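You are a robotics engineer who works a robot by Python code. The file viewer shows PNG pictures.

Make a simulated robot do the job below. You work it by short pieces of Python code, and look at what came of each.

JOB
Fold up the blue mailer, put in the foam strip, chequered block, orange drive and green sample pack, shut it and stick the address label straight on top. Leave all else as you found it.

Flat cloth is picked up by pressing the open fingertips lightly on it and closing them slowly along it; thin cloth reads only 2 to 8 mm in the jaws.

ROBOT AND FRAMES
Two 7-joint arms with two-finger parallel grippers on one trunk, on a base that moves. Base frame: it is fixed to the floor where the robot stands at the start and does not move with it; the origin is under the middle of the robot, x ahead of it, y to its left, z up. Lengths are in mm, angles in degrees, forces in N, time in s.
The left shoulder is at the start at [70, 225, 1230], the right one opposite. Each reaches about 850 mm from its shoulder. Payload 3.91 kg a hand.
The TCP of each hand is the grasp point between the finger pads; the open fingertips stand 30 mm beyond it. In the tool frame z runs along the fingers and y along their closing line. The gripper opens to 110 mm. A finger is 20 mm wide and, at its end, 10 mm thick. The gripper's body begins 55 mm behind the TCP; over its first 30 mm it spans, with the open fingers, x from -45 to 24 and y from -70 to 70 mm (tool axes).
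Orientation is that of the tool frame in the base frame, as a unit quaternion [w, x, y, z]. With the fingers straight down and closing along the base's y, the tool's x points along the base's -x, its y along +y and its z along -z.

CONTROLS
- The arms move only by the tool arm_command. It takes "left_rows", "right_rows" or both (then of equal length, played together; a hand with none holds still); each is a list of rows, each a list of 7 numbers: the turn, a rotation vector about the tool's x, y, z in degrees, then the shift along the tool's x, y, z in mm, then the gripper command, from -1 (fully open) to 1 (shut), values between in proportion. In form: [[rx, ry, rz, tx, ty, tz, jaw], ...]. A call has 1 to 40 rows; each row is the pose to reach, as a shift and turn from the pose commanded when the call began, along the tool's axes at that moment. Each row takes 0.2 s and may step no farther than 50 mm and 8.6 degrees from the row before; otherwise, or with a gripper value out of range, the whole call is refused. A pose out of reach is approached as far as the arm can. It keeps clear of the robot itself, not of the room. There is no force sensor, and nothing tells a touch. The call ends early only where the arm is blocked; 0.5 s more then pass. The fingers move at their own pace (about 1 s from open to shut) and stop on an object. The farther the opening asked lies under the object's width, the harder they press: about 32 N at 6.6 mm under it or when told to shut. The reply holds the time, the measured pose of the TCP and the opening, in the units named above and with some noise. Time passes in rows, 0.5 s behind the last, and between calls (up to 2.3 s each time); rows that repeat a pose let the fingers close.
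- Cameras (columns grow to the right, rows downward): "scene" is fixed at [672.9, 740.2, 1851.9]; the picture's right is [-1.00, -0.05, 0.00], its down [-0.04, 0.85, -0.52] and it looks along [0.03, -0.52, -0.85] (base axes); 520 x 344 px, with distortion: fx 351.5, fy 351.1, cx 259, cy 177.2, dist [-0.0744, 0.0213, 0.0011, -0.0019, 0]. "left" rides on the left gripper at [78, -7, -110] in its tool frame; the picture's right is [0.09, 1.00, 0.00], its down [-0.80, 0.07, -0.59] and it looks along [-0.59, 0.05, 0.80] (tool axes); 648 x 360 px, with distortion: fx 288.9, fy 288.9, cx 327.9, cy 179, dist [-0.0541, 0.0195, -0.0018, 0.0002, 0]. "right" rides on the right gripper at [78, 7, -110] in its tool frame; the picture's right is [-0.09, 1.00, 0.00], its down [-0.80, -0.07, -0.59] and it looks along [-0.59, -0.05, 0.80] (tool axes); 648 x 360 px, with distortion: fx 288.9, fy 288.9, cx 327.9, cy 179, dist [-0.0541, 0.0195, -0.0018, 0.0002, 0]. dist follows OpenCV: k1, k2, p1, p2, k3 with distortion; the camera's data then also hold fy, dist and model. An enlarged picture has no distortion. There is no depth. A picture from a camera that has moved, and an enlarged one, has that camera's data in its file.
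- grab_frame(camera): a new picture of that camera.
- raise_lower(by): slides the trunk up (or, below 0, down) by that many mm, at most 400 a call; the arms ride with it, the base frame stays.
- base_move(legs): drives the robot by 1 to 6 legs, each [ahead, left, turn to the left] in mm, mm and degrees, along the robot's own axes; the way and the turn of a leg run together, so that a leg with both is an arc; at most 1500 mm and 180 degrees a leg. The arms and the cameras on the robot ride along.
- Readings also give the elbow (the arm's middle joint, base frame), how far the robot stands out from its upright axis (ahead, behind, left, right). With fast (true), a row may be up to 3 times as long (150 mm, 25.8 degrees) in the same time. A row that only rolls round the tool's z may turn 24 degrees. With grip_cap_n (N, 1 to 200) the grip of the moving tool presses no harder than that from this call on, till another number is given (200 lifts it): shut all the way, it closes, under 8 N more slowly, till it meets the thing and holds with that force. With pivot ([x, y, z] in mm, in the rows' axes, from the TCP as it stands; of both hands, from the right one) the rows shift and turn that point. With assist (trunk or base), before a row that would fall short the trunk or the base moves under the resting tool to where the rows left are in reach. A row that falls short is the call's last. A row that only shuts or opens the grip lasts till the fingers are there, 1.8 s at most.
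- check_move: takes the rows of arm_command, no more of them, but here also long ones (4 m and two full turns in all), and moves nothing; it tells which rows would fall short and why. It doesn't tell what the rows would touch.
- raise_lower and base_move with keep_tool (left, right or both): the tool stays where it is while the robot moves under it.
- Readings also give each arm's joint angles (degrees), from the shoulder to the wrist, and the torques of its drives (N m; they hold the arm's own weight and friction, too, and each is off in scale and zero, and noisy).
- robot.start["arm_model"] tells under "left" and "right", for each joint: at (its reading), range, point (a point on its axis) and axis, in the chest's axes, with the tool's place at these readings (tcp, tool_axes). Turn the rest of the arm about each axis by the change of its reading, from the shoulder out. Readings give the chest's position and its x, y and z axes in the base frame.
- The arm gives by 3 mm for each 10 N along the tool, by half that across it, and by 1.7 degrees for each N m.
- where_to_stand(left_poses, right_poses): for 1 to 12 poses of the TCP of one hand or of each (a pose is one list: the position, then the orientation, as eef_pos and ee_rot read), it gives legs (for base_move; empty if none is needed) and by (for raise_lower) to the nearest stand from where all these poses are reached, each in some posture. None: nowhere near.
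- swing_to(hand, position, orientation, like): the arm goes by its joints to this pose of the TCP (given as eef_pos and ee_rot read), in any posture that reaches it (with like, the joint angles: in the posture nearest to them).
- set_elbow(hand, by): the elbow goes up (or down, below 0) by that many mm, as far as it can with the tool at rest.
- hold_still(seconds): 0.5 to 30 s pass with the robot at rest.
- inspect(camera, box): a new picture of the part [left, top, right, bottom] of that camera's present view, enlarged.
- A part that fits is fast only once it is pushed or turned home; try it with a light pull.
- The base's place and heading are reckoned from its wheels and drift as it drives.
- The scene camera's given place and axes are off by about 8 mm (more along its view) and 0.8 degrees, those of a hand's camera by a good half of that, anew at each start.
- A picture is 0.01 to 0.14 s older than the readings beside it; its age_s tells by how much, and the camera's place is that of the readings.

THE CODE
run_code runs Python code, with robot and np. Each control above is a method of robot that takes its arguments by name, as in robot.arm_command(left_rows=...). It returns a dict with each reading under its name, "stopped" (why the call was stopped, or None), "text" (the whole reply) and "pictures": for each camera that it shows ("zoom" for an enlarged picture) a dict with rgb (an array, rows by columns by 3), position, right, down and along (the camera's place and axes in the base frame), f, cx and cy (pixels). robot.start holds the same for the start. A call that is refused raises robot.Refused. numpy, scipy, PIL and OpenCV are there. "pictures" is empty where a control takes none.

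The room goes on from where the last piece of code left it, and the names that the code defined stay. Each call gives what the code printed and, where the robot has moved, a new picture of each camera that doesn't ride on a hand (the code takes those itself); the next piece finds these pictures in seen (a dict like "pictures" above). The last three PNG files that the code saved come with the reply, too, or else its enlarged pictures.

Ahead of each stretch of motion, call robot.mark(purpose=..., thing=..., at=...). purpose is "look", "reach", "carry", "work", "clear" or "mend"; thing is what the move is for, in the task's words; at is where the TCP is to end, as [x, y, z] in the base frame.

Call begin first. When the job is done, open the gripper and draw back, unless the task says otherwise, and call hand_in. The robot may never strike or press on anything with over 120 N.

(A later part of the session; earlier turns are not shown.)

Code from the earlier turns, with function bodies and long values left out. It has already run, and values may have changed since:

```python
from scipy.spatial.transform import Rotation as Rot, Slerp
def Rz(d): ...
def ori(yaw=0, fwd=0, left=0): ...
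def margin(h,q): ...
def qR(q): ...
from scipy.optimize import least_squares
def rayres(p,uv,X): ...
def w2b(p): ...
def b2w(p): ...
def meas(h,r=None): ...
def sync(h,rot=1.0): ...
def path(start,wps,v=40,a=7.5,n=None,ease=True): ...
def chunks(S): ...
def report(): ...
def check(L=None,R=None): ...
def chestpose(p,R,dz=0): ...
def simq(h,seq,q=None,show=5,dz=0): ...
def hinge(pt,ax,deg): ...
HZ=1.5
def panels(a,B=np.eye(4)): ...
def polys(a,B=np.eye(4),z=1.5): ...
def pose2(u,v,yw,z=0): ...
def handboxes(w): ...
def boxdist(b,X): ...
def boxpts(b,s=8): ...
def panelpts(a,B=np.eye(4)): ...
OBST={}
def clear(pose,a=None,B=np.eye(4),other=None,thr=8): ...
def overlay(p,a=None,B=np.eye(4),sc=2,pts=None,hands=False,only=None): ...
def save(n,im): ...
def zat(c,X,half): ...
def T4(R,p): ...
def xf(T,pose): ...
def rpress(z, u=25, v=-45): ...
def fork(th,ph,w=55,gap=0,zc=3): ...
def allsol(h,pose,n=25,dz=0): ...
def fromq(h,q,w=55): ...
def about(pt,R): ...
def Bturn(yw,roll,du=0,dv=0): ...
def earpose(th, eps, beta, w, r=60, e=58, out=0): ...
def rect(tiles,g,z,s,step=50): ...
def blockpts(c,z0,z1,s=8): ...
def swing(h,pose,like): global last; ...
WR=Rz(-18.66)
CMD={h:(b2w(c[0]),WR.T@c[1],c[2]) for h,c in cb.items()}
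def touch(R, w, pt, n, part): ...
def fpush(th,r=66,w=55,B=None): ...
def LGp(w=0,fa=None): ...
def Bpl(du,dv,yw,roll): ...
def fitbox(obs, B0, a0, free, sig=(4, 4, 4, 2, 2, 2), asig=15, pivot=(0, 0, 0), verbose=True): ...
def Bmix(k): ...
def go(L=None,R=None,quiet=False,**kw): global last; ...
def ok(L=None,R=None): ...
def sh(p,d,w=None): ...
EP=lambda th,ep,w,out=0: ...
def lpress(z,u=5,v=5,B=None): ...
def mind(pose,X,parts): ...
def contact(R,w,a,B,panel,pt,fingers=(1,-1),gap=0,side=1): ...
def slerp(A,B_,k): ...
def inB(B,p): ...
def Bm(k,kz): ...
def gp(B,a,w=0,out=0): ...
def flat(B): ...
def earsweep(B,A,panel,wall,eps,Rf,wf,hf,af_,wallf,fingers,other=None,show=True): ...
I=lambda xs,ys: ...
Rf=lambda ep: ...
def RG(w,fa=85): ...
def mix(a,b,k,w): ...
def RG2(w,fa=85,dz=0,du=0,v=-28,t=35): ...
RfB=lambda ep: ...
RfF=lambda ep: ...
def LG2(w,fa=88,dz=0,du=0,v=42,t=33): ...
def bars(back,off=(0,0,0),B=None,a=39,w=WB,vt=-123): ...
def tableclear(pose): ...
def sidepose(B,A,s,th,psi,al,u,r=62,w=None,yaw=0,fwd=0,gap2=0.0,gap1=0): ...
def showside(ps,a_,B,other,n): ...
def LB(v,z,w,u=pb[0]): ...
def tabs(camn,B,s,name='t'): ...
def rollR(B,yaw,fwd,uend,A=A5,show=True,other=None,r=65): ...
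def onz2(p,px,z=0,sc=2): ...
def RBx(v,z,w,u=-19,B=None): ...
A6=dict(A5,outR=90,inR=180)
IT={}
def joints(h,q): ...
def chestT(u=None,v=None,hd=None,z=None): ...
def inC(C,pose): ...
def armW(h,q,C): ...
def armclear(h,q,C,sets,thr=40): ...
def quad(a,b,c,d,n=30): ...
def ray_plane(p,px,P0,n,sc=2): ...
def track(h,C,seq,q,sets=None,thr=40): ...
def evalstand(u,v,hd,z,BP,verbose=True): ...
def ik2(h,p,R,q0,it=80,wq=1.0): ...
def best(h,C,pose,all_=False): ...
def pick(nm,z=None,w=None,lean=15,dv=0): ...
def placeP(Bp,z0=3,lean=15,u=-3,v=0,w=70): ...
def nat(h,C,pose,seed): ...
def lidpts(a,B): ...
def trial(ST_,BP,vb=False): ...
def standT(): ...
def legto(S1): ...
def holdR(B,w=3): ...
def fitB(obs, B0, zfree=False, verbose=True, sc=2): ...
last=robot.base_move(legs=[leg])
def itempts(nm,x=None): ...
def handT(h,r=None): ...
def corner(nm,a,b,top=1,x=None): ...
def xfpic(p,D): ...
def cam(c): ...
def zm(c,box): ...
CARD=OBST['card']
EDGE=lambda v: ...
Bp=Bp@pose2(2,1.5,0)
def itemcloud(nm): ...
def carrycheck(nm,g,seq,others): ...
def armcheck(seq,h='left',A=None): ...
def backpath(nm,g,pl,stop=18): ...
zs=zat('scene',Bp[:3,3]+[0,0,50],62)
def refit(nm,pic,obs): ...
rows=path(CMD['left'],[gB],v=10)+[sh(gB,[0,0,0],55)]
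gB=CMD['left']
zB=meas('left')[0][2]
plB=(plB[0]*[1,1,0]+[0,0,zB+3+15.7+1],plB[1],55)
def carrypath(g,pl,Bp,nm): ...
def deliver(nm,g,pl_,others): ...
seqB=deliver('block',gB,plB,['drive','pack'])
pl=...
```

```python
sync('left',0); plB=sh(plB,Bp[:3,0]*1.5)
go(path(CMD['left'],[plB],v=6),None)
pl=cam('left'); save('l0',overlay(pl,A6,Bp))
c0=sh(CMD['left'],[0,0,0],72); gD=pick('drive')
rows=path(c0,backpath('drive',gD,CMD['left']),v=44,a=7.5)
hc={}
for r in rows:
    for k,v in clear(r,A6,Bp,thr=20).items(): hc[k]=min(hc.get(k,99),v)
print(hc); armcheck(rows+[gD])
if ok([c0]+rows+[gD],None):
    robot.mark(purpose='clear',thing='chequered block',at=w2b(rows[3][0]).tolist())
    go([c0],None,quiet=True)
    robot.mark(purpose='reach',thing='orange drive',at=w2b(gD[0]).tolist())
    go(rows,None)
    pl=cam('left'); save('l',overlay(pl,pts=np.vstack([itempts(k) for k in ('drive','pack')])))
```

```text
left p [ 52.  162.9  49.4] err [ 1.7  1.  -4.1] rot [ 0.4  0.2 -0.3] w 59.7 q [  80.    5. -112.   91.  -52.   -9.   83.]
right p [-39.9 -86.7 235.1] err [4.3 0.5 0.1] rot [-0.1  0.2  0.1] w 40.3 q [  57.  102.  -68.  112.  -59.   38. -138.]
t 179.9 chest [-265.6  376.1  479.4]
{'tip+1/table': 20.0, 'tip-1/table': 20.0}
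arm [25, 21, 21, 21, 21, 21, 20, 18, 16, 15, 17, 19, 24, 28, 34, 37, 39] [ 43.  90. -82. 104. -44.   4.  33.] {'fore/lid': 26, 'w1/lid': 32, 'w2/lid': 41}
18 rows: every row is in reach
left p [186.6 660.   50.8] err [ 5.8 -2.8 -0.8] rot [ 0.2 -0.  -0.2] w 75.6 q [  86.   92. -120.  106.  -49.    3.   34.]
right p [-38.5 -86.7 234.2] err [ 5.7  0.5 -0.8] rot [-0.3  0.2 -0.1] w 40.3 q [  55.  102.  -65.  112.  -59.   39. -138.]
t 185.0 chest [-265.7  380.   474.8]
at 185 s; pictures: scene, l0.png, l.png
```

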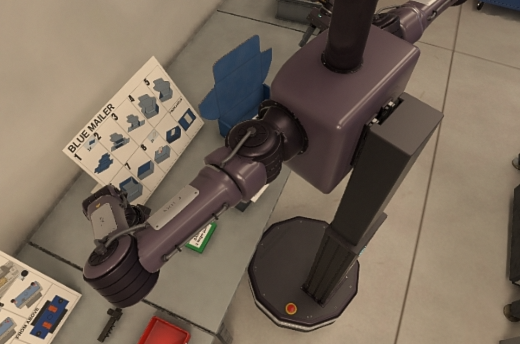

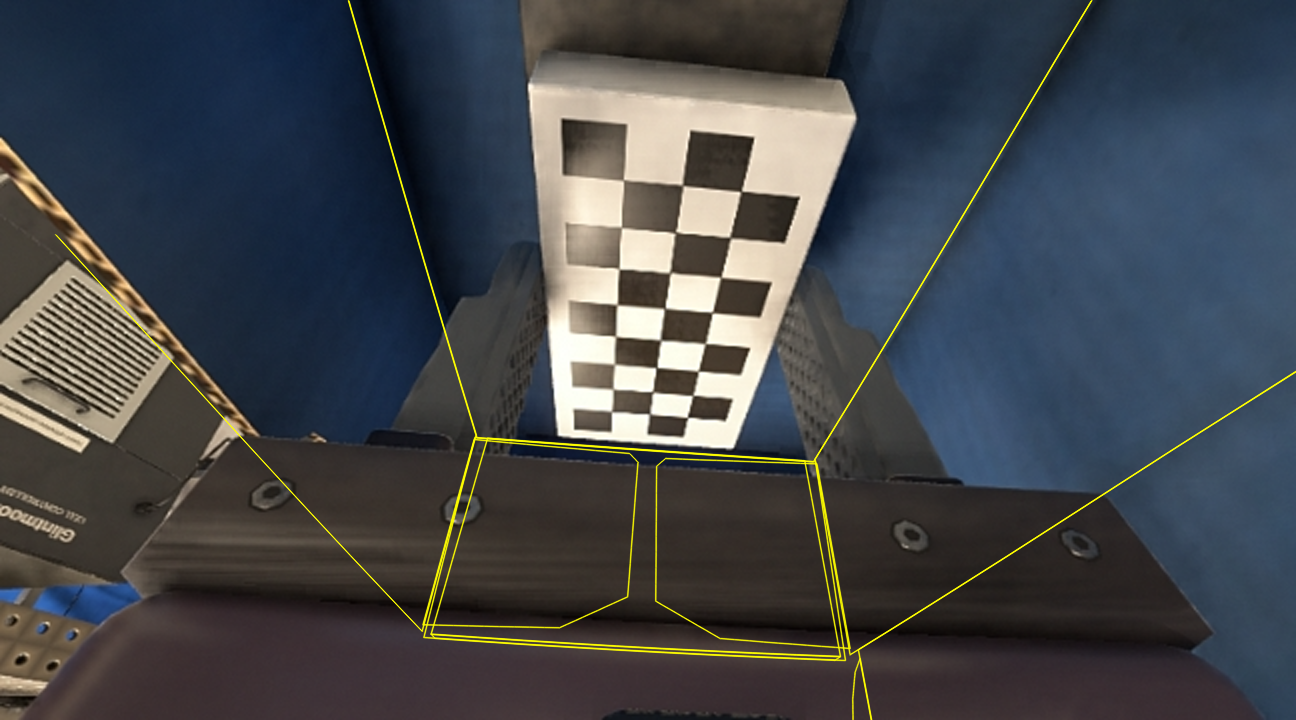

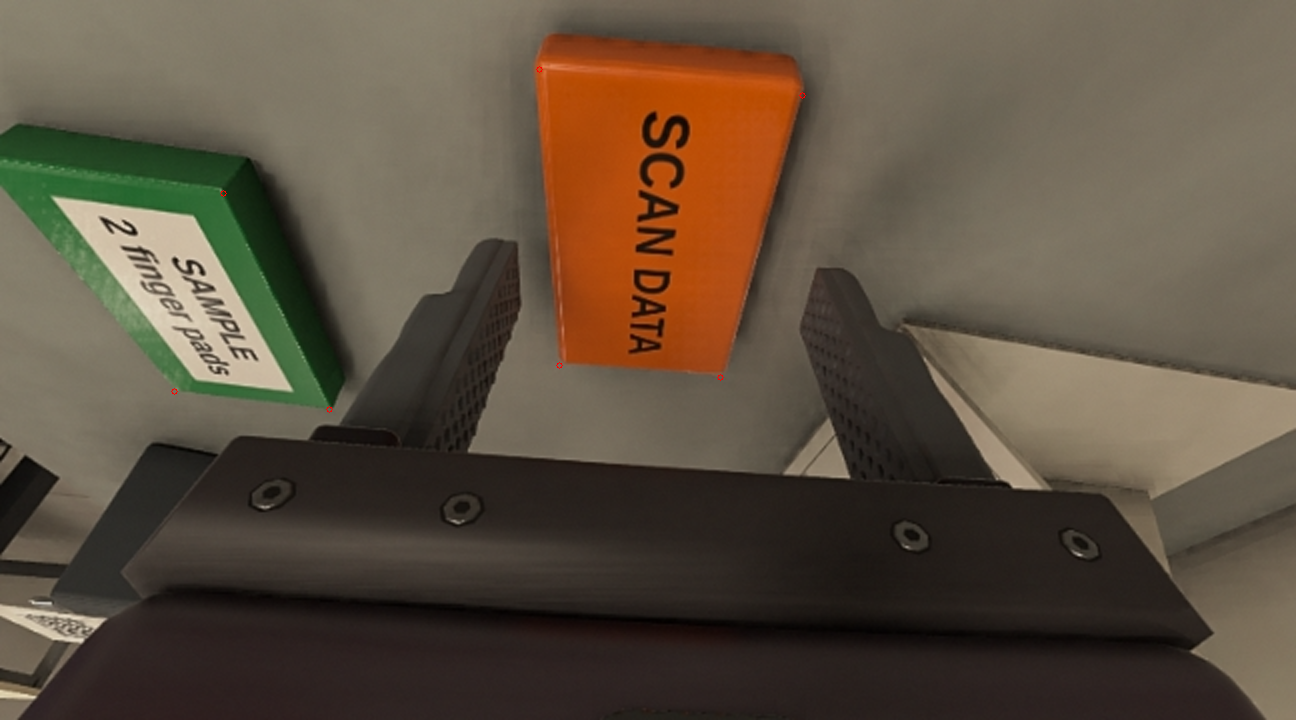

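```python
MNT={}
for h in('left','right'):
    s=robot.start; p=s['pictures'][h]; Tc=T4(np.array([p['right'],p['down'],p['along']]).T,p['position']); MNT[h]=np.linalg.inv(Tc)@T4(qR(s[h+'_ee_rot']),s[h+'_eef_pos']); print(np.linalg.inv(MNT[h])[:3,3])
def now(h):
    p=robot.grab_frame(camera=h)['pictures'][h]; T=T4(np.array([p['right'],p['down'],p['along']]).T,p['position'])@MNT[h]
    return b2w(T[:3,3]),Rot.from_matrix(WR.T@T[:3,:3]).as_matrix()
def settle(h):
    p=np.mean([now(h)[0] for i in range(3)],0); print(h,'settled',p.round(1),'err',(p-CMD[h][0]).round(1)); CMD[h]=(p,CMD[h][1],CMD[h][2])
settle('left')
refit('drive',pl,{(-1,1,1):(536,64),(1,1,1):(804,89),(-1,-1,1):(560,363),(1,-1,1):(725,375)})
gD=sh(pick('drive'),[0,0,0.3],CMD['left'][2])
rows=path(CMD['left'],[gD],v=10)+[sh(gD,[0,0,0],50.5)]
if ok(rows,None): go(rows,None)
settle('left'); gD=CMD['left']
plD=placeP(Bp,u=-3.5,v=0); plD=(plD[0]*[1,1,0]+[0,0,gD[0][2]+3+15+13.7+1.0],plD[1],50.5)
seqD=deliver('drive',gD,plD,['pack']); print(ok(seqD,None))
pl=cam('left'); save('l',overlay(pl))
```

```text
[  78.1   -5.2 -110.6]
[  77.51    6.14 -110.5 ]
left settled [183.5 660.5  48.2] err [ 2.7 -2.4 -3.4]
drive [181.3 655.1   3.5  55.1  99.5  12.3] -> [181.3 656.6   4.1  55.5  99.4  12.4] 0.4
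4 rows: every row is in reach
left p [180.8 664.4  37. ] err [0.  0.1 3.1] rot [ 0.3  0.3 -0.1] w 55.2 q [  84.   91. -121.  105.  -46.    3.   34.]
right p [-38.5 -86.6 234.3] err [ 5.7  0.6 -0.7] rot [-0.3  0.2 -0.1] w 40.3 q [  55.  102.  -65.  112.  -59.   39. -138.]
t 187.3 chest [-265.8  380.1  474.8]
left settled [179.9 665.5  34.8] err [-0.9  1.2  1. ]
item {'card': 78, 'disp': 44, 'box': 21, 'pack': 88} hand {}
17 rows: every row is in reach
True
at 187 s; pictures: scene, l.png
```

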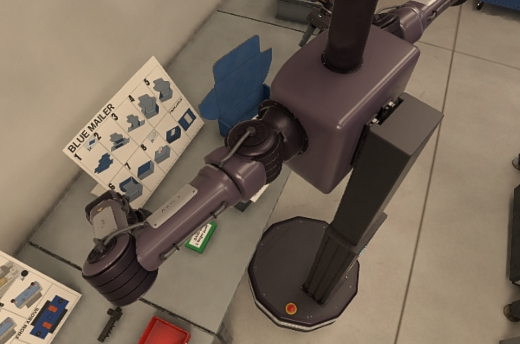

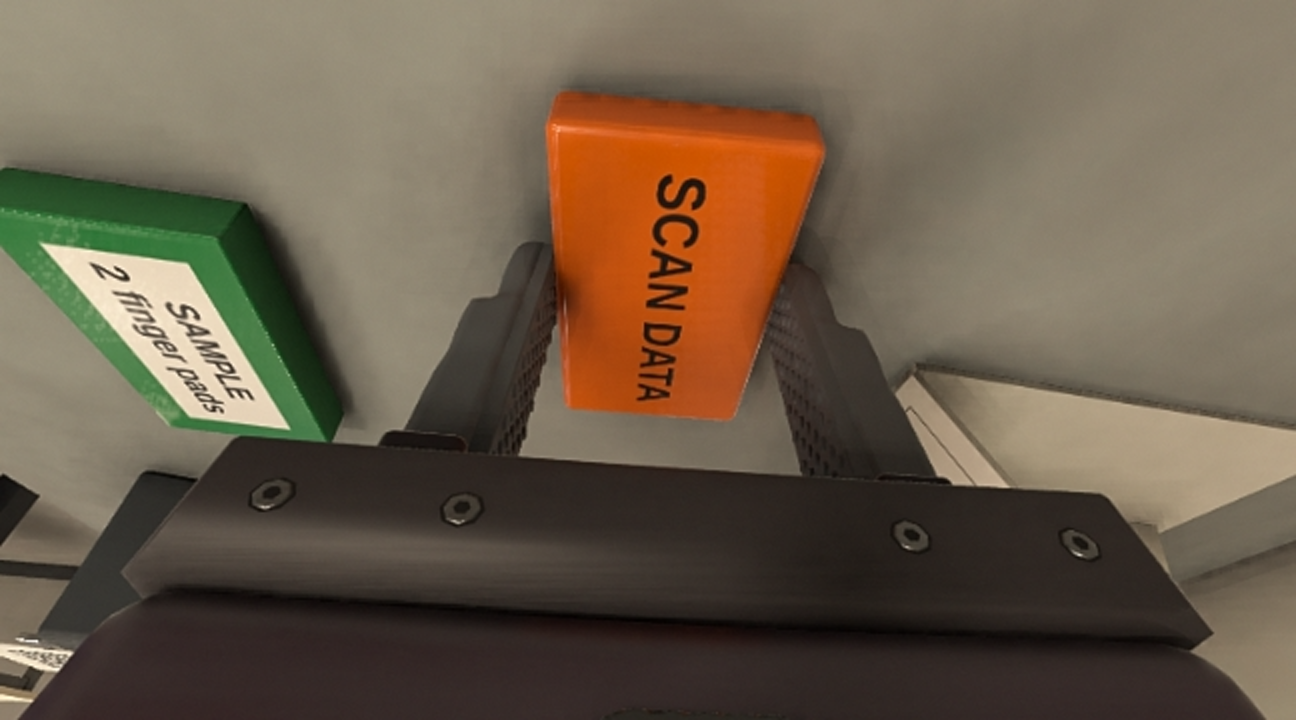

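```python
for h,y in(('left',-7),('right',7)):
    Ti_=np.linalg.inv(MNT[h]); Ti_[:3,3]=[78,y*0.95,-110.2]; MNT[h]=np.linalg.inv(Ti_)
print([now('left')[0].round(1) for i in range(3)],now('right')[0].round(1))
robot.mark(purpose='carry',thing='orange drive',at=w2b(plD[0]).tolist())
go(seqD,None); settle('left')
pl=cam('left'); save('l',overlay(pl,A6,Bp)); tabs('left',Bp,-1)
```

```text
[array([181.4, 665.8,  35.2]), array([181.4, 665.8,  35.2]), array([181.4, 665.8,  35.2])] [-37.7 -86.5 236. ]
left p [ 48.3 158.8  75.2] err [-1.4 -1.2 -0.3] rot [ 0.3  0.1 -0.1] w 55.2 q [  82.    6. -109.   94.  -56.   -9.   86.]
right p [-39.2 -88.2 234.9] err [ 5.  -1.  -0.1] rot [-0.3  0.3  0.1] w 40.3 q [  57.  102.  -67.  112.  -59.   38. -138.]
t 191.8 chest [-265.5  376.9  477.9]
left settled [ 46.2 159.6  74.5] err [-3.5 -0.4 -1. ]
at 192 s; pictures: scene, l.png, t.png
```

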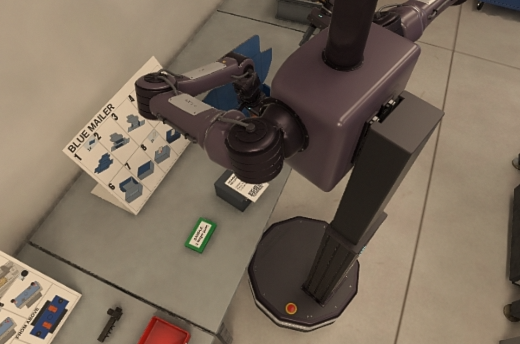

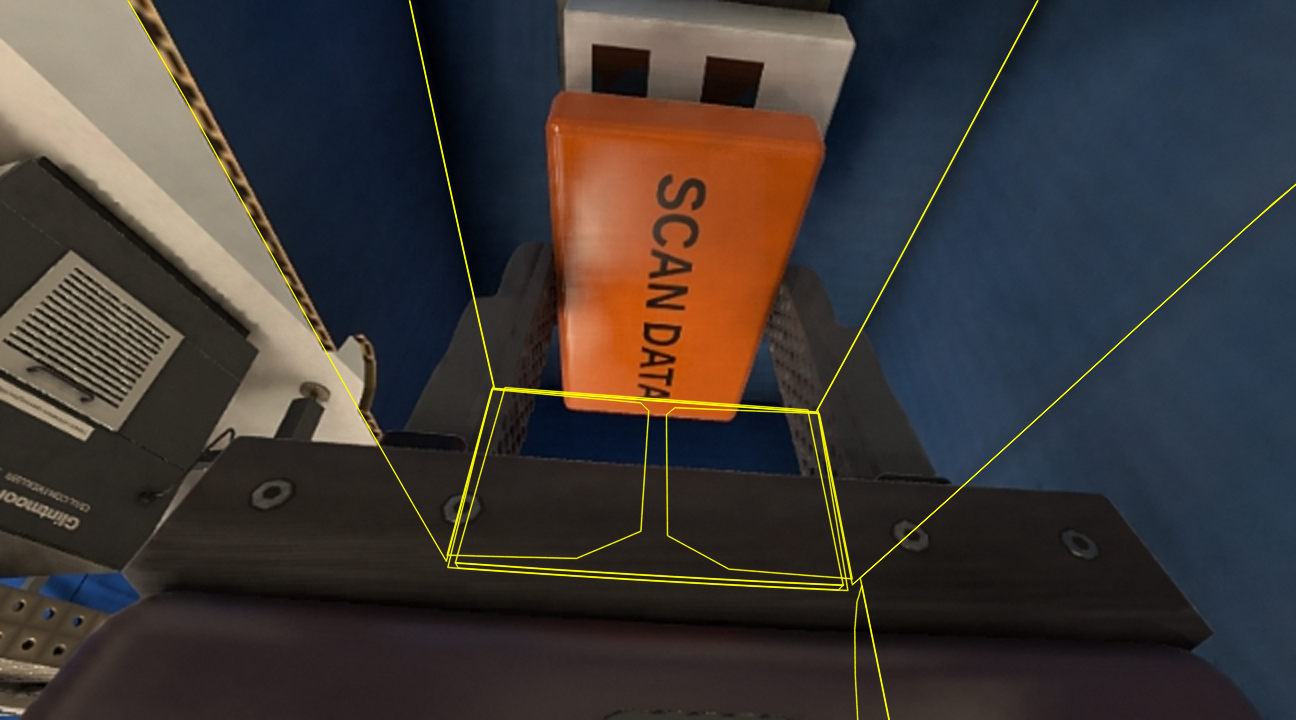

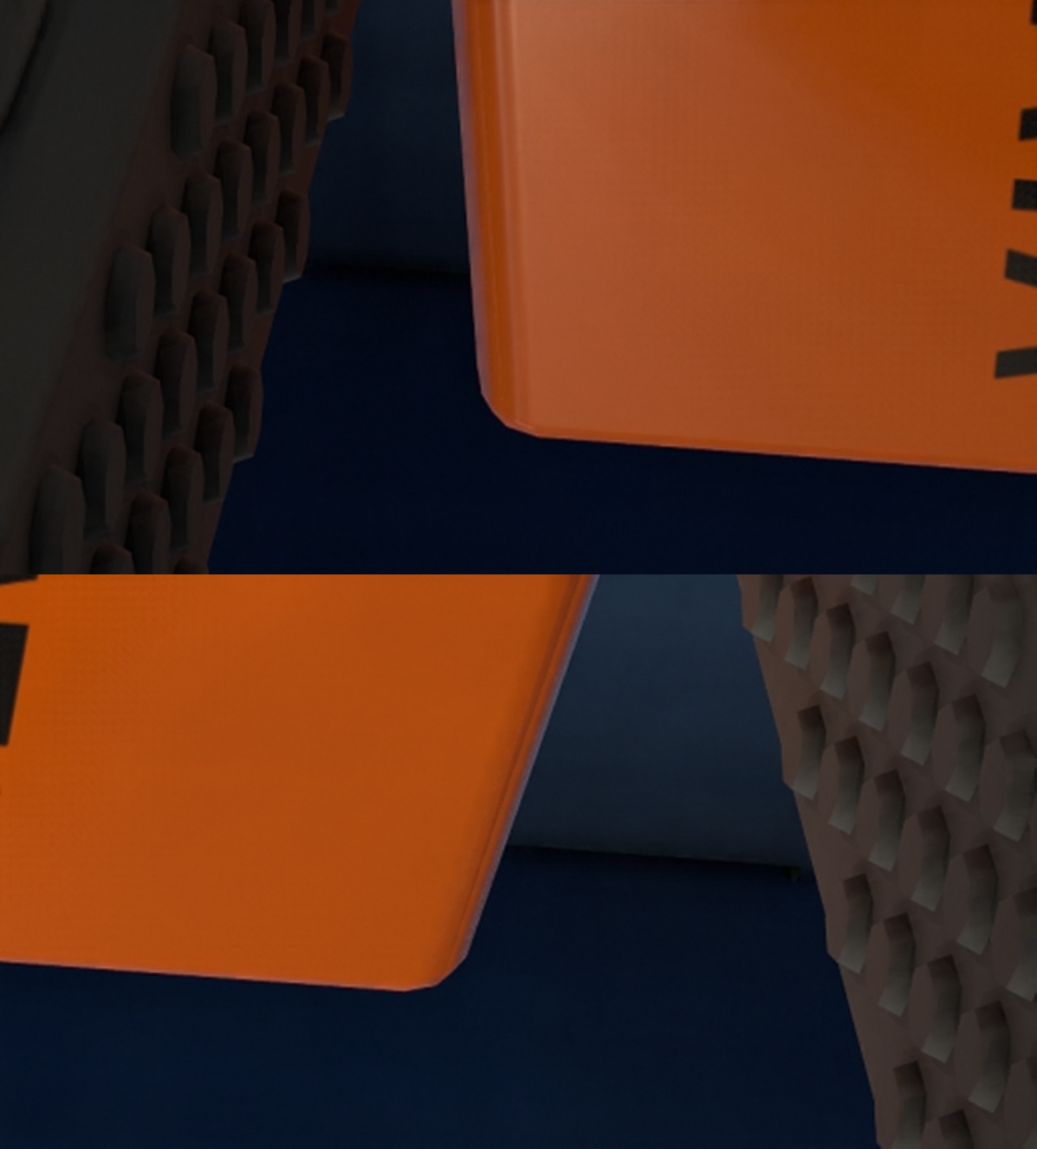

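```python
go(path(CMD['left'],[sh(plD,[0,0,-0.3])],v=6),None)
pl=cam('left'); save('l0',overlay(pl,A6,Bp))
c0=sh(CMD['left'],[0,0,0],70); gP=pick('pack')
wps=backpath('pack',gP,CMD['left']); 
wps=wps[:3]+[(np.array([112,500,130.]),wps[3][1],gP[2]),sh(gP,[14,-12,50]),sh(gP,[0,0,18])]
rows=path(c0,wps,v=44,a=7.5)
hc={}
for r in rows:
    for k,v in clear(r,A6,Bp,thr=30).items(): hc[k]=min(hc.get(k,99),v)
print(hc); armcheck(rows+[gP])
if ok([c0]+rows+[gP],None):
    robot.mark(purpose='clear',thing='orange drive',at=w2b(rows[3][0]).tolist())
    go([c0],None,quiet=True)
    robot.mark(purpose='reach',thing='green sample pack',at=w2b(gP[0]).tolist())
    go(rows,None)
    pl=cam('left'); save('l',overlay(pl,pts=np.vstack([itempts(k) for k in ('pack',)])))
```

```text
left p [ 52.8 160.1  68.6] err [3.1 0.1 1.4] rot [ 0.2  0.  -0.1] w 55.2 q [  81.    6. -109.   92.  -55.   -9.   84.]
right p [-39.2 -88.1 234.9] err [ 5.  -0.9 -0.1] rot [-0.2  0.3  0.1] w 40.3 q [  57.  102.  -67.  112.  -59.   38. -138.]
t 192.8 chest [-265.6  376.8  477.9]
{'tip-1/front': 27.4, 'fin-1/front': 22.9, 'rail/lid': 22.0, 'body/lid': 25.4, 'fin+1/lid': 26.1, 'body/tuck': 26.0, 'rail/duL': 21.1, 'body/duL': 24.5, 'rail/tuck': 29.9, 'tip-1/feL': 29.8, 'tip+1/beL': 29.3, 'fin+1/duL': 24.6, 'tip+1/outL': 27.1, 'tip-1/outL': 27.1, 'tip+1/stL': 24.3, 'tip-1/stL': 24.3, 'tip+1/inL': 24.3, 'tip-1/inL': 24.3, 'tip+1/duL': 29.0, 'tip-1/disp': 29.1, 'tip+1/table': 20.0, 'tip-1/table': 20.0}
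arm [24, 21, 21, 21, 21, 21, 19, 16, 14, 13, 11, 10, 9, 11, 13, 15] [ 33. 100. -90. 128. -28. -10.  32.] {'fore/lid': 31, 'w1/lid': 36, 'w2/lid': 41}
17 rows: every row is in reach
left p [ 44.7 619.5  54.2] err [3.1 0.2 2.6] rot [ 0.2 -0.2 -0.4] w 77.3 q [  79.  107. -124.  131.  -43.  -12.   29.]
right p [-38.9 -85.7 234.6] err [ 5.3  1.5 -0.4] rot [-0.3  0.3  0.1] w 40.3 q [  57.  101.  -66.  112.  -60.   39. -138.]
t 197.7 chest [-267.3  379.6  472.1]
at 198 s; pictures: scene, l0.png, l.png
```

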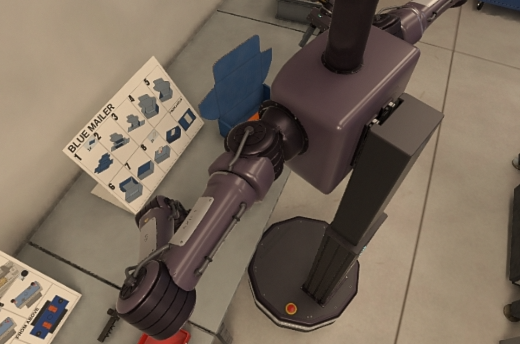

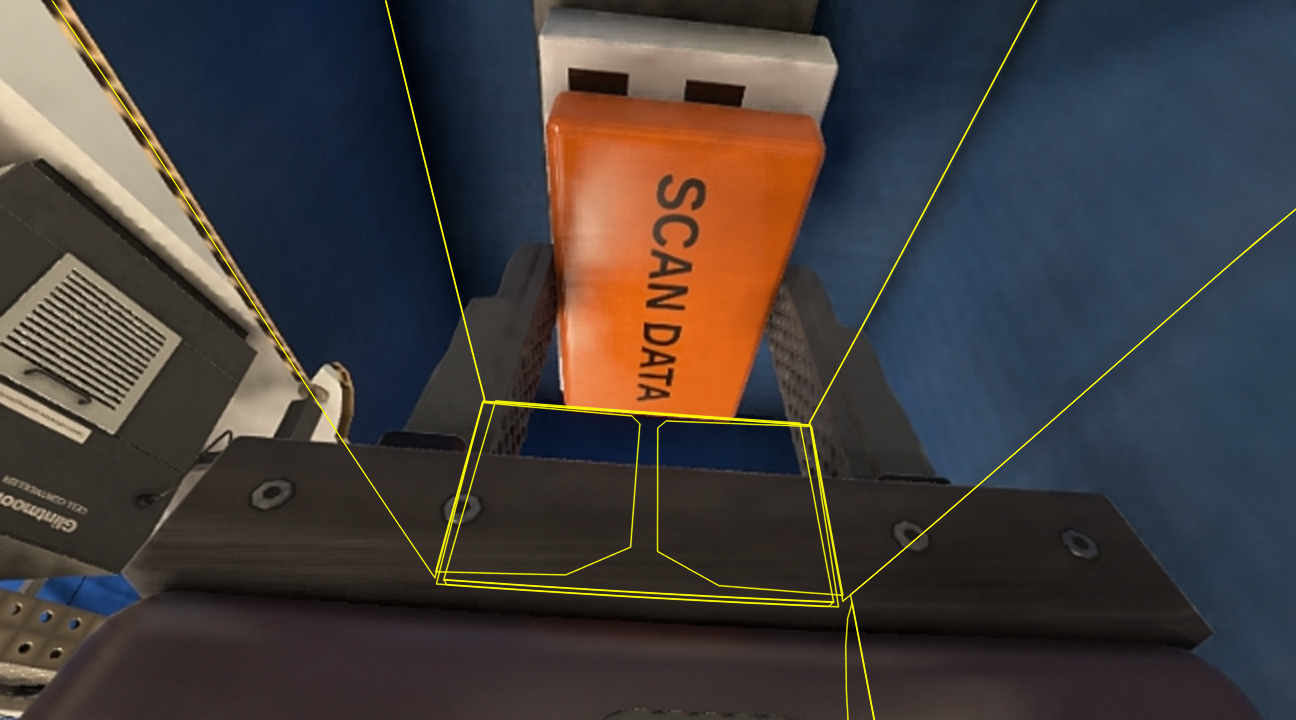

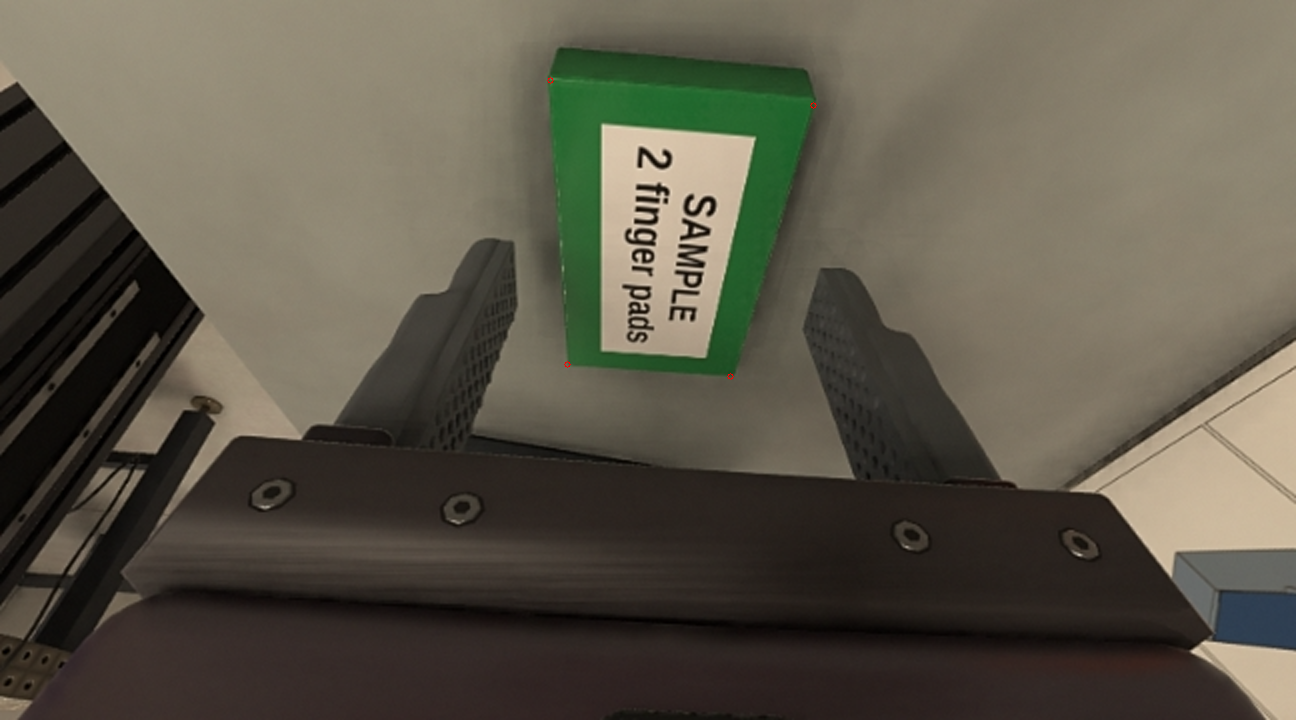

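```python
settle('left')
gP=sh(pick('pack'),[0.3,0,0.5],CMD['left'][2])
rows=path(CMD['left'],[gP],v=10)+[sh(gP,[0,0,0],53)]
if ok(rows,None): go(rows,None)
settle('left'); gP=CMD['left']; save('l0',overlay(cam('left')))
assert 55<last['left_gripper_width']<60
plP=placeP(Bp,u=-2.5,v=0); plP=(plP[0]*[1,1,0]+[0,0,gP[0][2]+3+15+13.7+12.3+0.8],plP[1],53)
def carrypath(g,pl,Bp,nm):
    w=g[2]; R=lambda t:slerp(g[1],pl[1],t)
    over=(pl[0]*[1,1,0]+[0,0,143],pl[1],w); ey=Bp[:3,1]
    return [sh(g,[8,0,35]),(np.array([100,585,118.]),R(0.3),w),(np.array([125,480,140.]),R(0.7),w),sh(over,ey*170+[0,0,1]),sh(over,ey*35-[0,0,3]),sh(over,ey*4+[0,0,-28]),sh(pl,[0,0,0],w)]
seqP=deliver('pack',gP,plP,[]); armcheck(seqP)
if ok(seqP,None):
    robot.mark(purpose='carry',thing='green sample pack',at=w2b(plP[0]).tolist())
    go(seqP,None); settle('left')
    pl=cam('left'); save('l',overlay(pl,A6,Bp))
```

```text
left settled [ 42.7 620.9  53.7] err [1.1 1.6 2.2]
4 rows: every row is in reach
left p [ 45.4 618.   34.2] err [ 3.5 -1.3  0.1] rot [ 0.3  0.  -0.2] w 56.2 q [  75.  102. -125.  128.  -37.  -12.   29.]
right p [-39.1 -85.6 234.6] err [ 5.1  1.6 -0.4] rot [-0.3  0.3  0.1] w 40.3 q [  57.  101.  -66.  112.  -60.   39. -138.]
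t 199.7 chest [-267.   380.9  472.6]
left settled [ 42.8 619.1  33.5] err [ 0.8 -0.2 -0.6]
item {'card': 137, 'disp': 32, 'box': 22} hand {}
arm [12, 10, 11, 11, 13, 13, 12, 13, 15, 17, 18, 20, 20, 21, 23, 23] [  80.    7. -104.   93.  -61.   -9.   84.] {'w2/lid': 40, 'w1/lid': 34, 'fore/lid': 29}
16 rows: every row is in reach
left p [ 52.8 160.4  85.6] err [ 2.2  0.8 -0.7] rot [ 0.1  0.1 -0.3] w 56.2 q [  78.    8. -103.   94.  -61.  -11.   82.]
right p [-39.  -87.  235.4] err [5.2 0.2 0.4] rot [-0.2  0.3  0.1] w 40.3 q [  56.  102.  -66.  112.  -59.   38. -138.]
t 203.9 chest [-266.   376.7  477.5]
left settled [ 51.8 161.   84.3] err [ 1.2  1.3 -1.9]
at 204 s; pictures: scene, l0.png, l.png
```

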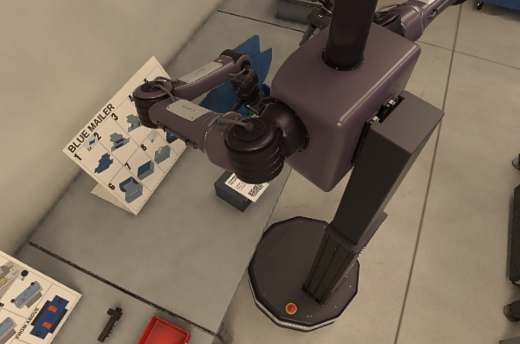

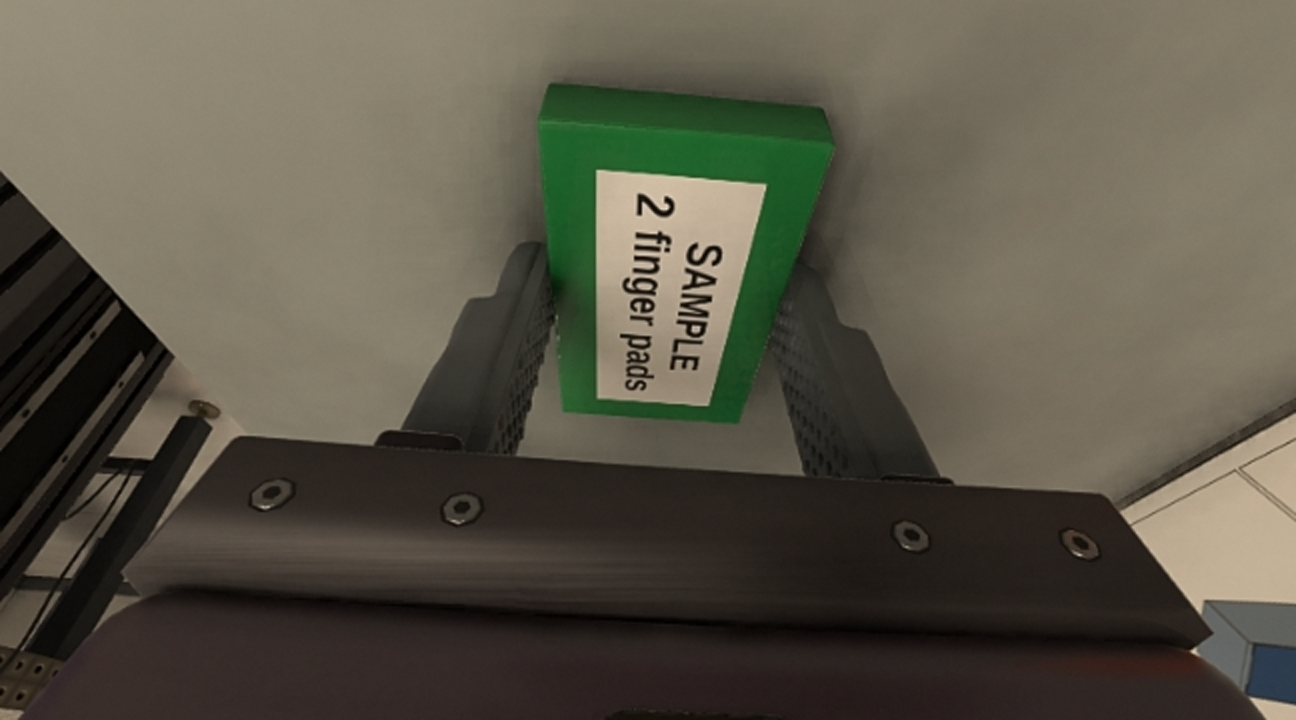

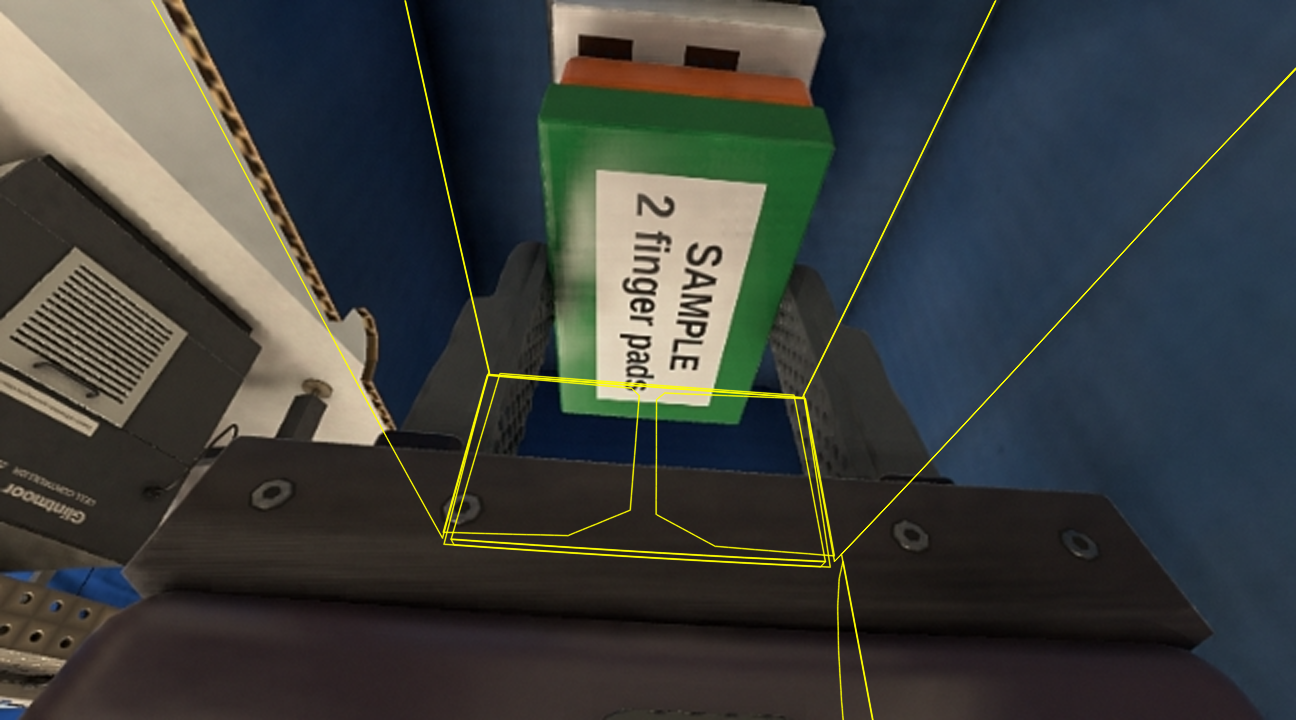

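```python
A7=dict(A6,front=90,back=90,feL=90,feR=90,beL=90,beR=90)
def flappose(B,s_,dl,phi,w,s=108,d=62,gam=45,back=0,A=None):
    n='L' if s_>0 else 'R'; a=dict(A or A7,lid=phi,**{'du'+n:dl}); T=panels(a,B)[0]['du'+n]
    g=np.radians(gam); z=-np.array([np.cos(g),s_*np.sin(g),0]); x=np.array([np.sin(g),-s_*np.cos(g),0]); y=np.cross(z,x)
    p=np.array([160+s,s_*(107.5+d),HZ])-z*back
    return ((T@np.r_[p,1])[:3],T[:3,:3]@np.array([x,y,z]).T,w)
def pushpose(B,a,panel,pt,fwd,w,yaw=-180,left=0,gap=0,yawz=0):
    return contact(B[:3,:3]@Rz(yawz)@ori(yaw,fwd,left),w,a,B,panel,pt,gap=gap)
def lidseqs(B,gam=45,PH=42):
    out={}
    for h,s_ in(('left',1),('right',-1)):
        d0=0 if s_>0 else -12
        out[h]=[flappose(B,s_,d0,0,30,gam=gam,back=60)]+[flappose(B,s_,dl,0,5,gam=gam) for dl in np.linspace(d0,93,8)]+[flappose(B,s_,93,ph,0,gam=gam) for ph in np.linspace(10,PH,4)]+[flappose(B,s_,93,PH,26,gam=gam,back=60)]
    aT=dict(A7,lid=PH,duL=90,duR=90)
    out['right']+=[xf(B,(np.array([-135,-90,230.]),ori(-180,55),40))]+[pushpose(B,dict(aT,tuck=t),'tuck',(368,-30),f,40,gap=g) for t,f,g in((0,33,15),(0,33,0),(30,35,0),(60,42,0),(85,50,0),(110,58,0))]
    out['right']+=[pushpose(B,dict(aT,lid=66,tuck=108),'tuck',(342,-30),62,40)]
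    out['left']+=[xf(B,(np.array([-90,150,230.]),ori(-180,55),30))]+[pushpose(B,dict(aT,lid=ph),'lid',(275,45),f,30,gap=g) for ph,f,g in((42,15,15),(42,15,0),(66,15,0),(90,15,0))]
    return out
LS=lidseqs(Bp)
def runseq(h,C,seq,q0,sets):
    dense=[seq[0]]+path(seq[0],seq[1:],v=45,a=12,ease=False); q=q0; mm=[];cl={};qs=[]
    for ps in dense:
        q,e=ik2(h,*inC(C,ps),q,it=14); qs.append(q); mm.append(int(margin(h,q).min()) if e<1 else -int(e))
        for k,v in armclear(h,q,C,sets,thr=40).items(): cl[k]=min(cl.get(k,99),v)
    return mm,cl,qs
TAB=quad(np.array([-130,-400,0.]),np.array([-130,800,0.]),np.array([400,800,0.]),np.array([400,-400,0.]),60)
sets={'card':CARD,'disp':OBST['disp'],'table':TAB}
for D,z in[(500,477),(570,477),(570,400),(640,400)]:
    S2=Bp@pose2(-D,0,0); C=chestT(S2[0,3],S2[1,3],-19,z); print('D',D,'z',z,S2[:2,3].round())
    for h in('left','right'):
        seed=[50,70,-80,90,-30,40,-110] if h=='left' else [54,90,-64,90,-30,40,-120]
        q0,e=ik2(h,*inC(C,LS[h][0]),seed,it=60); mm,cl,qs=runseq(h,C,LS[h],q0,sets)
        print(' ',h,q0.round(),round(e),mm,cl)
```

```text
D 500 z 477 [-422.  314.]
  left [  99.   49. -114.   74.  -48.   50. -140.] 0 [32, 34, 41, 44, 41, 33, 28, 24, 24, 15, 24, 20, 14, 3, -3, 3, 9, 1, 5, 12, 14, 15, 16, 17, 18] {}
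  right [ 104.   34. -131.   59.  -39.   68. -144.] 0 [15, 19, 28, 38, 45, 41, 34, 28, 24, 24, 15, 24, 22, 14, 3, -3, 2, 8, 1, 2, 8, 2, 7, 12, 19, 19] {}
D 570 z 477 [-489.  337.]
  left [  99.   32. -125.   50.  -38.   64. -135.] 0 [21, 24, 33, 43, 47, 48, 43, 39, 38, 27, 36, 22, 3, 9, 6, 13, 17, 11, 17, 16, 15, 14, 14, 16, 19] {}
  right [  93.   19. -139.   27.  -11.   86. -122.] 0 [7, 10, 17, 29, 39, 47, 49, 43, 39, 38, 27, 36, 24, 4, 9, 6, 11, 17, 9, 13, 13, 7, 11, 23, 28, 25] {}
D 570 z 400 [-489.  337.]
  left [ 108.   33. -127.   52.  -43.   68. -134.] 0 [20, 24, 33, 39, 40, 40, 39, 34, 26, 14, 15, 26, 12, 12, 8, 16, 8, 6, 11, 13, 14, 13, 14, 16, 17] {}
  right [ 103.   21. -140.   33.  -15.   89. -121.] 0 [6, 9, 17, 29, 40, 42, 41, 39, 35, 26, 14, 15, 26, 13, 12, 8, 13, 7, 2, 8, 3, -9, 1, 14, 21, 22] {}
D 640 z 400 [-555.  359.]
  left [  90.   14. -136.    8.    0.   92.  -99.] 1 [-1, -1, 15, 27, 38, 44, 42, 38, 31, 22, 28, 38, 13, 1, 11, 11, 13, 19, 19, 15, 14, 12, 12, 14, 16] {}
  right [  91.   12. -138.    7.    0.   93. -107.] 36 [-36, -30, -12, 17, 29, 41, 43, 41, 38, 31, 22, 27, 39, 14, 1, 11, 19, 14, 9, 12, 14, 14, 15, 16, 20, 22] {}
at 204 s; pictures: none, as the robot has not moved
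```

```python
def study(D,z,gam,PH,off=0,vb=False):
    LS=lidseqs(Bp,gam,PH); S2=Bp@pose2(-D,off,0); C=chestT(S2[0,3],S2[1,3],-19,z); print('D',D,'z',z,'gam',gam,'PH',PH)
    for h in('left','right'):
        seed=[50,70,-80,90,-30,40,-110] if h=='left' else [54,90,-64,90,-30,40,-120]
        q0,e=ik2(h,*inC(C,LS[h][0]),seed,it=60); mm,cl,qs=runseq(h,C,LS[h],q0,sets)
        print(' ',h,mm,cl)
        if vb:
            for i in range(0,len(qs),2): print('     ',i,qs[i].round())
study(570,477,45,42,vb=True)
study(560,477,38,38); study(560,430,38,38); study(560,520,38,38)
```

```text
D 570 z 477 gam 45 PH 42
  left [21, 24, 33, 43, 47, 48, 43, 39, 38, 27, 36, 22, 3, 9, 6, 13, 17, 11, 17, 16, 15, 14, 14, 16, 19] {}
      0 [  99.   32. -125.   50.  -38.   64. -135.]
      2 [  92.   36. -114.   60.  -37.   48. -130.]
      4 [  82.   52.  -96.   85.  -36.   16. -112.]
      6 [ 74.  55. -88. 101. -35. -14. -91.]
      8 [ 70.  47. -82. 106. -45. -41. -67.]
      10 [ 66.  41. -86. 108. -40. -64. -54.]
      12 [  96.   13. -144.  106.  -33.  -84.   -3.]
      14 [  78.   15. -134.  103.  -57. -108.   13.]
      16 [  95.   28. -130.  125.  -65.  -86.   10.]
      18 [ 102.   45. -113.  127.  -62.  -48.  -15.]
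      20 [ 101.   27. -106.  100.  -69.  -21.  -18.]
      22 [ 100.   16. -109.   83.  -69.   -2.  -22.]
      24 [  91.   17. -110.   87.  -65.  -12.  -20.]
  right [7, 10, 17, 29, 39, 47, 49, 43, 39, 38, 27, 36, 24, 4, 9, 6, 11, 17, 9, 13, 13, 7, 11, 23, 28, 25] {}
      0 [  93.   19. -139.   27.  -11.   86. -122.]
      2 [  93.   24. -130.   44.  -24.   67. -128.]
      4 [  89.   45. -107.   74.  -35.   32. -119.]
      6 [  80.   54.  -93.   94.  -34.    1. -101.]
      8 [ 73.  52. -86. 104. -38. -28. -80.]
      10 [ 69.  39. -79. 103. -57. -53. -50.]
      12 [  85.   37. -123.  111.   -2.  -71.  -60.]
      14 [  81.    9. -138.   95.  -64. -100.   24.]
      16 [  79.   22. -128.  114.  -59. -104.    6.]
      18 [ 39.  43. -62. 134. -55. -87. -54.]
      20 [  17.    3.  -26.  122.  -41. -102. -115.]
      22 [  17.    4.  -32.  119.  -29. -103. -121.]
      24 [ 63.  34. -96. 115. -17. -81. -68.]
D 560 z 477 gam 38 PH 38
  left [23, 25, 33, 39, 40, 40, 38, 35, 28, 18, 23, 31, 5, 8, 16, 18, 10, 15, 14, 14, 14, 15, 16, 19] {}
  right [7, 11, 20, 33, 39, 40, 40, 38, 34, 26, 15, 28, 28, 4, 11, 19, 13, 7, 13, 11, 6, 12, 22, 28, 25] {}
D 560 z 430 gam 38 PH 38
  left [21, 24, 33, 35, 36, 35, 33, 29, 22, 14, 15, 28, 14, 12, 18, 11, 2, 9, 12, 14, 14, 14, 16, 18] {}
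  right [6, 10, 20, 33, 36, 36, 35, 33, 28, 20, 12, 17, 27, 10, 15, 16, 6, 3, 10, 5, 1, 6, 18, 23, 24] {}
D 560 z 520 gam 38 PH 38
  left [23, 25, 32, 42, 43, 44, 44, 41, 35, 25, 38, 32, 9, 6, 9, 12, 15, 16, 26, 22, 15, 13, 16, 21] {}
  right [8, 10, 20, 32, 42, 44, 44, 43, 40, 33, 22, 38, 23, 8, 7, 8, -2, 12, 16, 19, 13, 20, 25, 30, 12] {}
at 204 s; pictures: none, as the robot has not moved
```

```python
go(path(CMD['left'],[sh(plP,[0,0,0.3])],v=6),None)
c0=sh(CMD['left'],[0,0,0],72)
Lout=xf(Bp,(np.array([-38,22,170.]),ori(-112,12,-14),50))
rows=path(c0,[sh(c0,Bp[:3,1]*3+[0,0,40]),Lout],v=32,a=7.5)
print([clear(r,A7,Bp,thr=14) for r in rows])
if ok([c0]+rows,None):
    robot.mark(purpose='clear',thing='green sample pack',at=w2b(Lout[0]).tolist())
    go([c0],None,quiet=True); go(rows,None)
    pl=cam('left'); save('l',overlay(pl,A7,Bp)); tabs('left',Bp,-1)
S2=Bp@pose2(-560,0,0); print(S2[:2,3],legto(S2))
```

```text
left p [ 50.2 158.8  81.6] err [-0.4 -0.8  3. ] rot [ 0.1 -0.1 -0.2] w 56.2 q [  78.    7. -103.   93.  -61.  -12.   82.]
right p [-39.3 -86.5 235.7] err [4.9 0.7 0.7] rot [-0.3  0.3  0.1] w 40.3 q [  56.  102.  -66.  112.  -59.   38. -138.]
t 204.7 chest [-267.1  377.4  478.3]
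[{}, {}, {}, {}, {}, {}]
7 rows: every row is in reach
left p [ 22.1 181.3 171.1] err [ 0.4 -3.4  1.1] rot [ 0.4  0.2 -0.1] w 55.8 q [  91.    6. -100.  113.  -70.  -19.   84.]
right p [-39.2 -87.  235.4] err [5.  0.2 0.4] rot [-0.3  0.3  0.1] w 40.3 q [  56.  102.  -66.  112.  -59.   38. -138.]
t 207.7 chest [-266.2  376.2  475.5]
[-479.14  333.42] [-178.485056952577, -112.59007640374337, 0.18187042792614888]
at 208 s; pictures: scene, l.png, t.png
```

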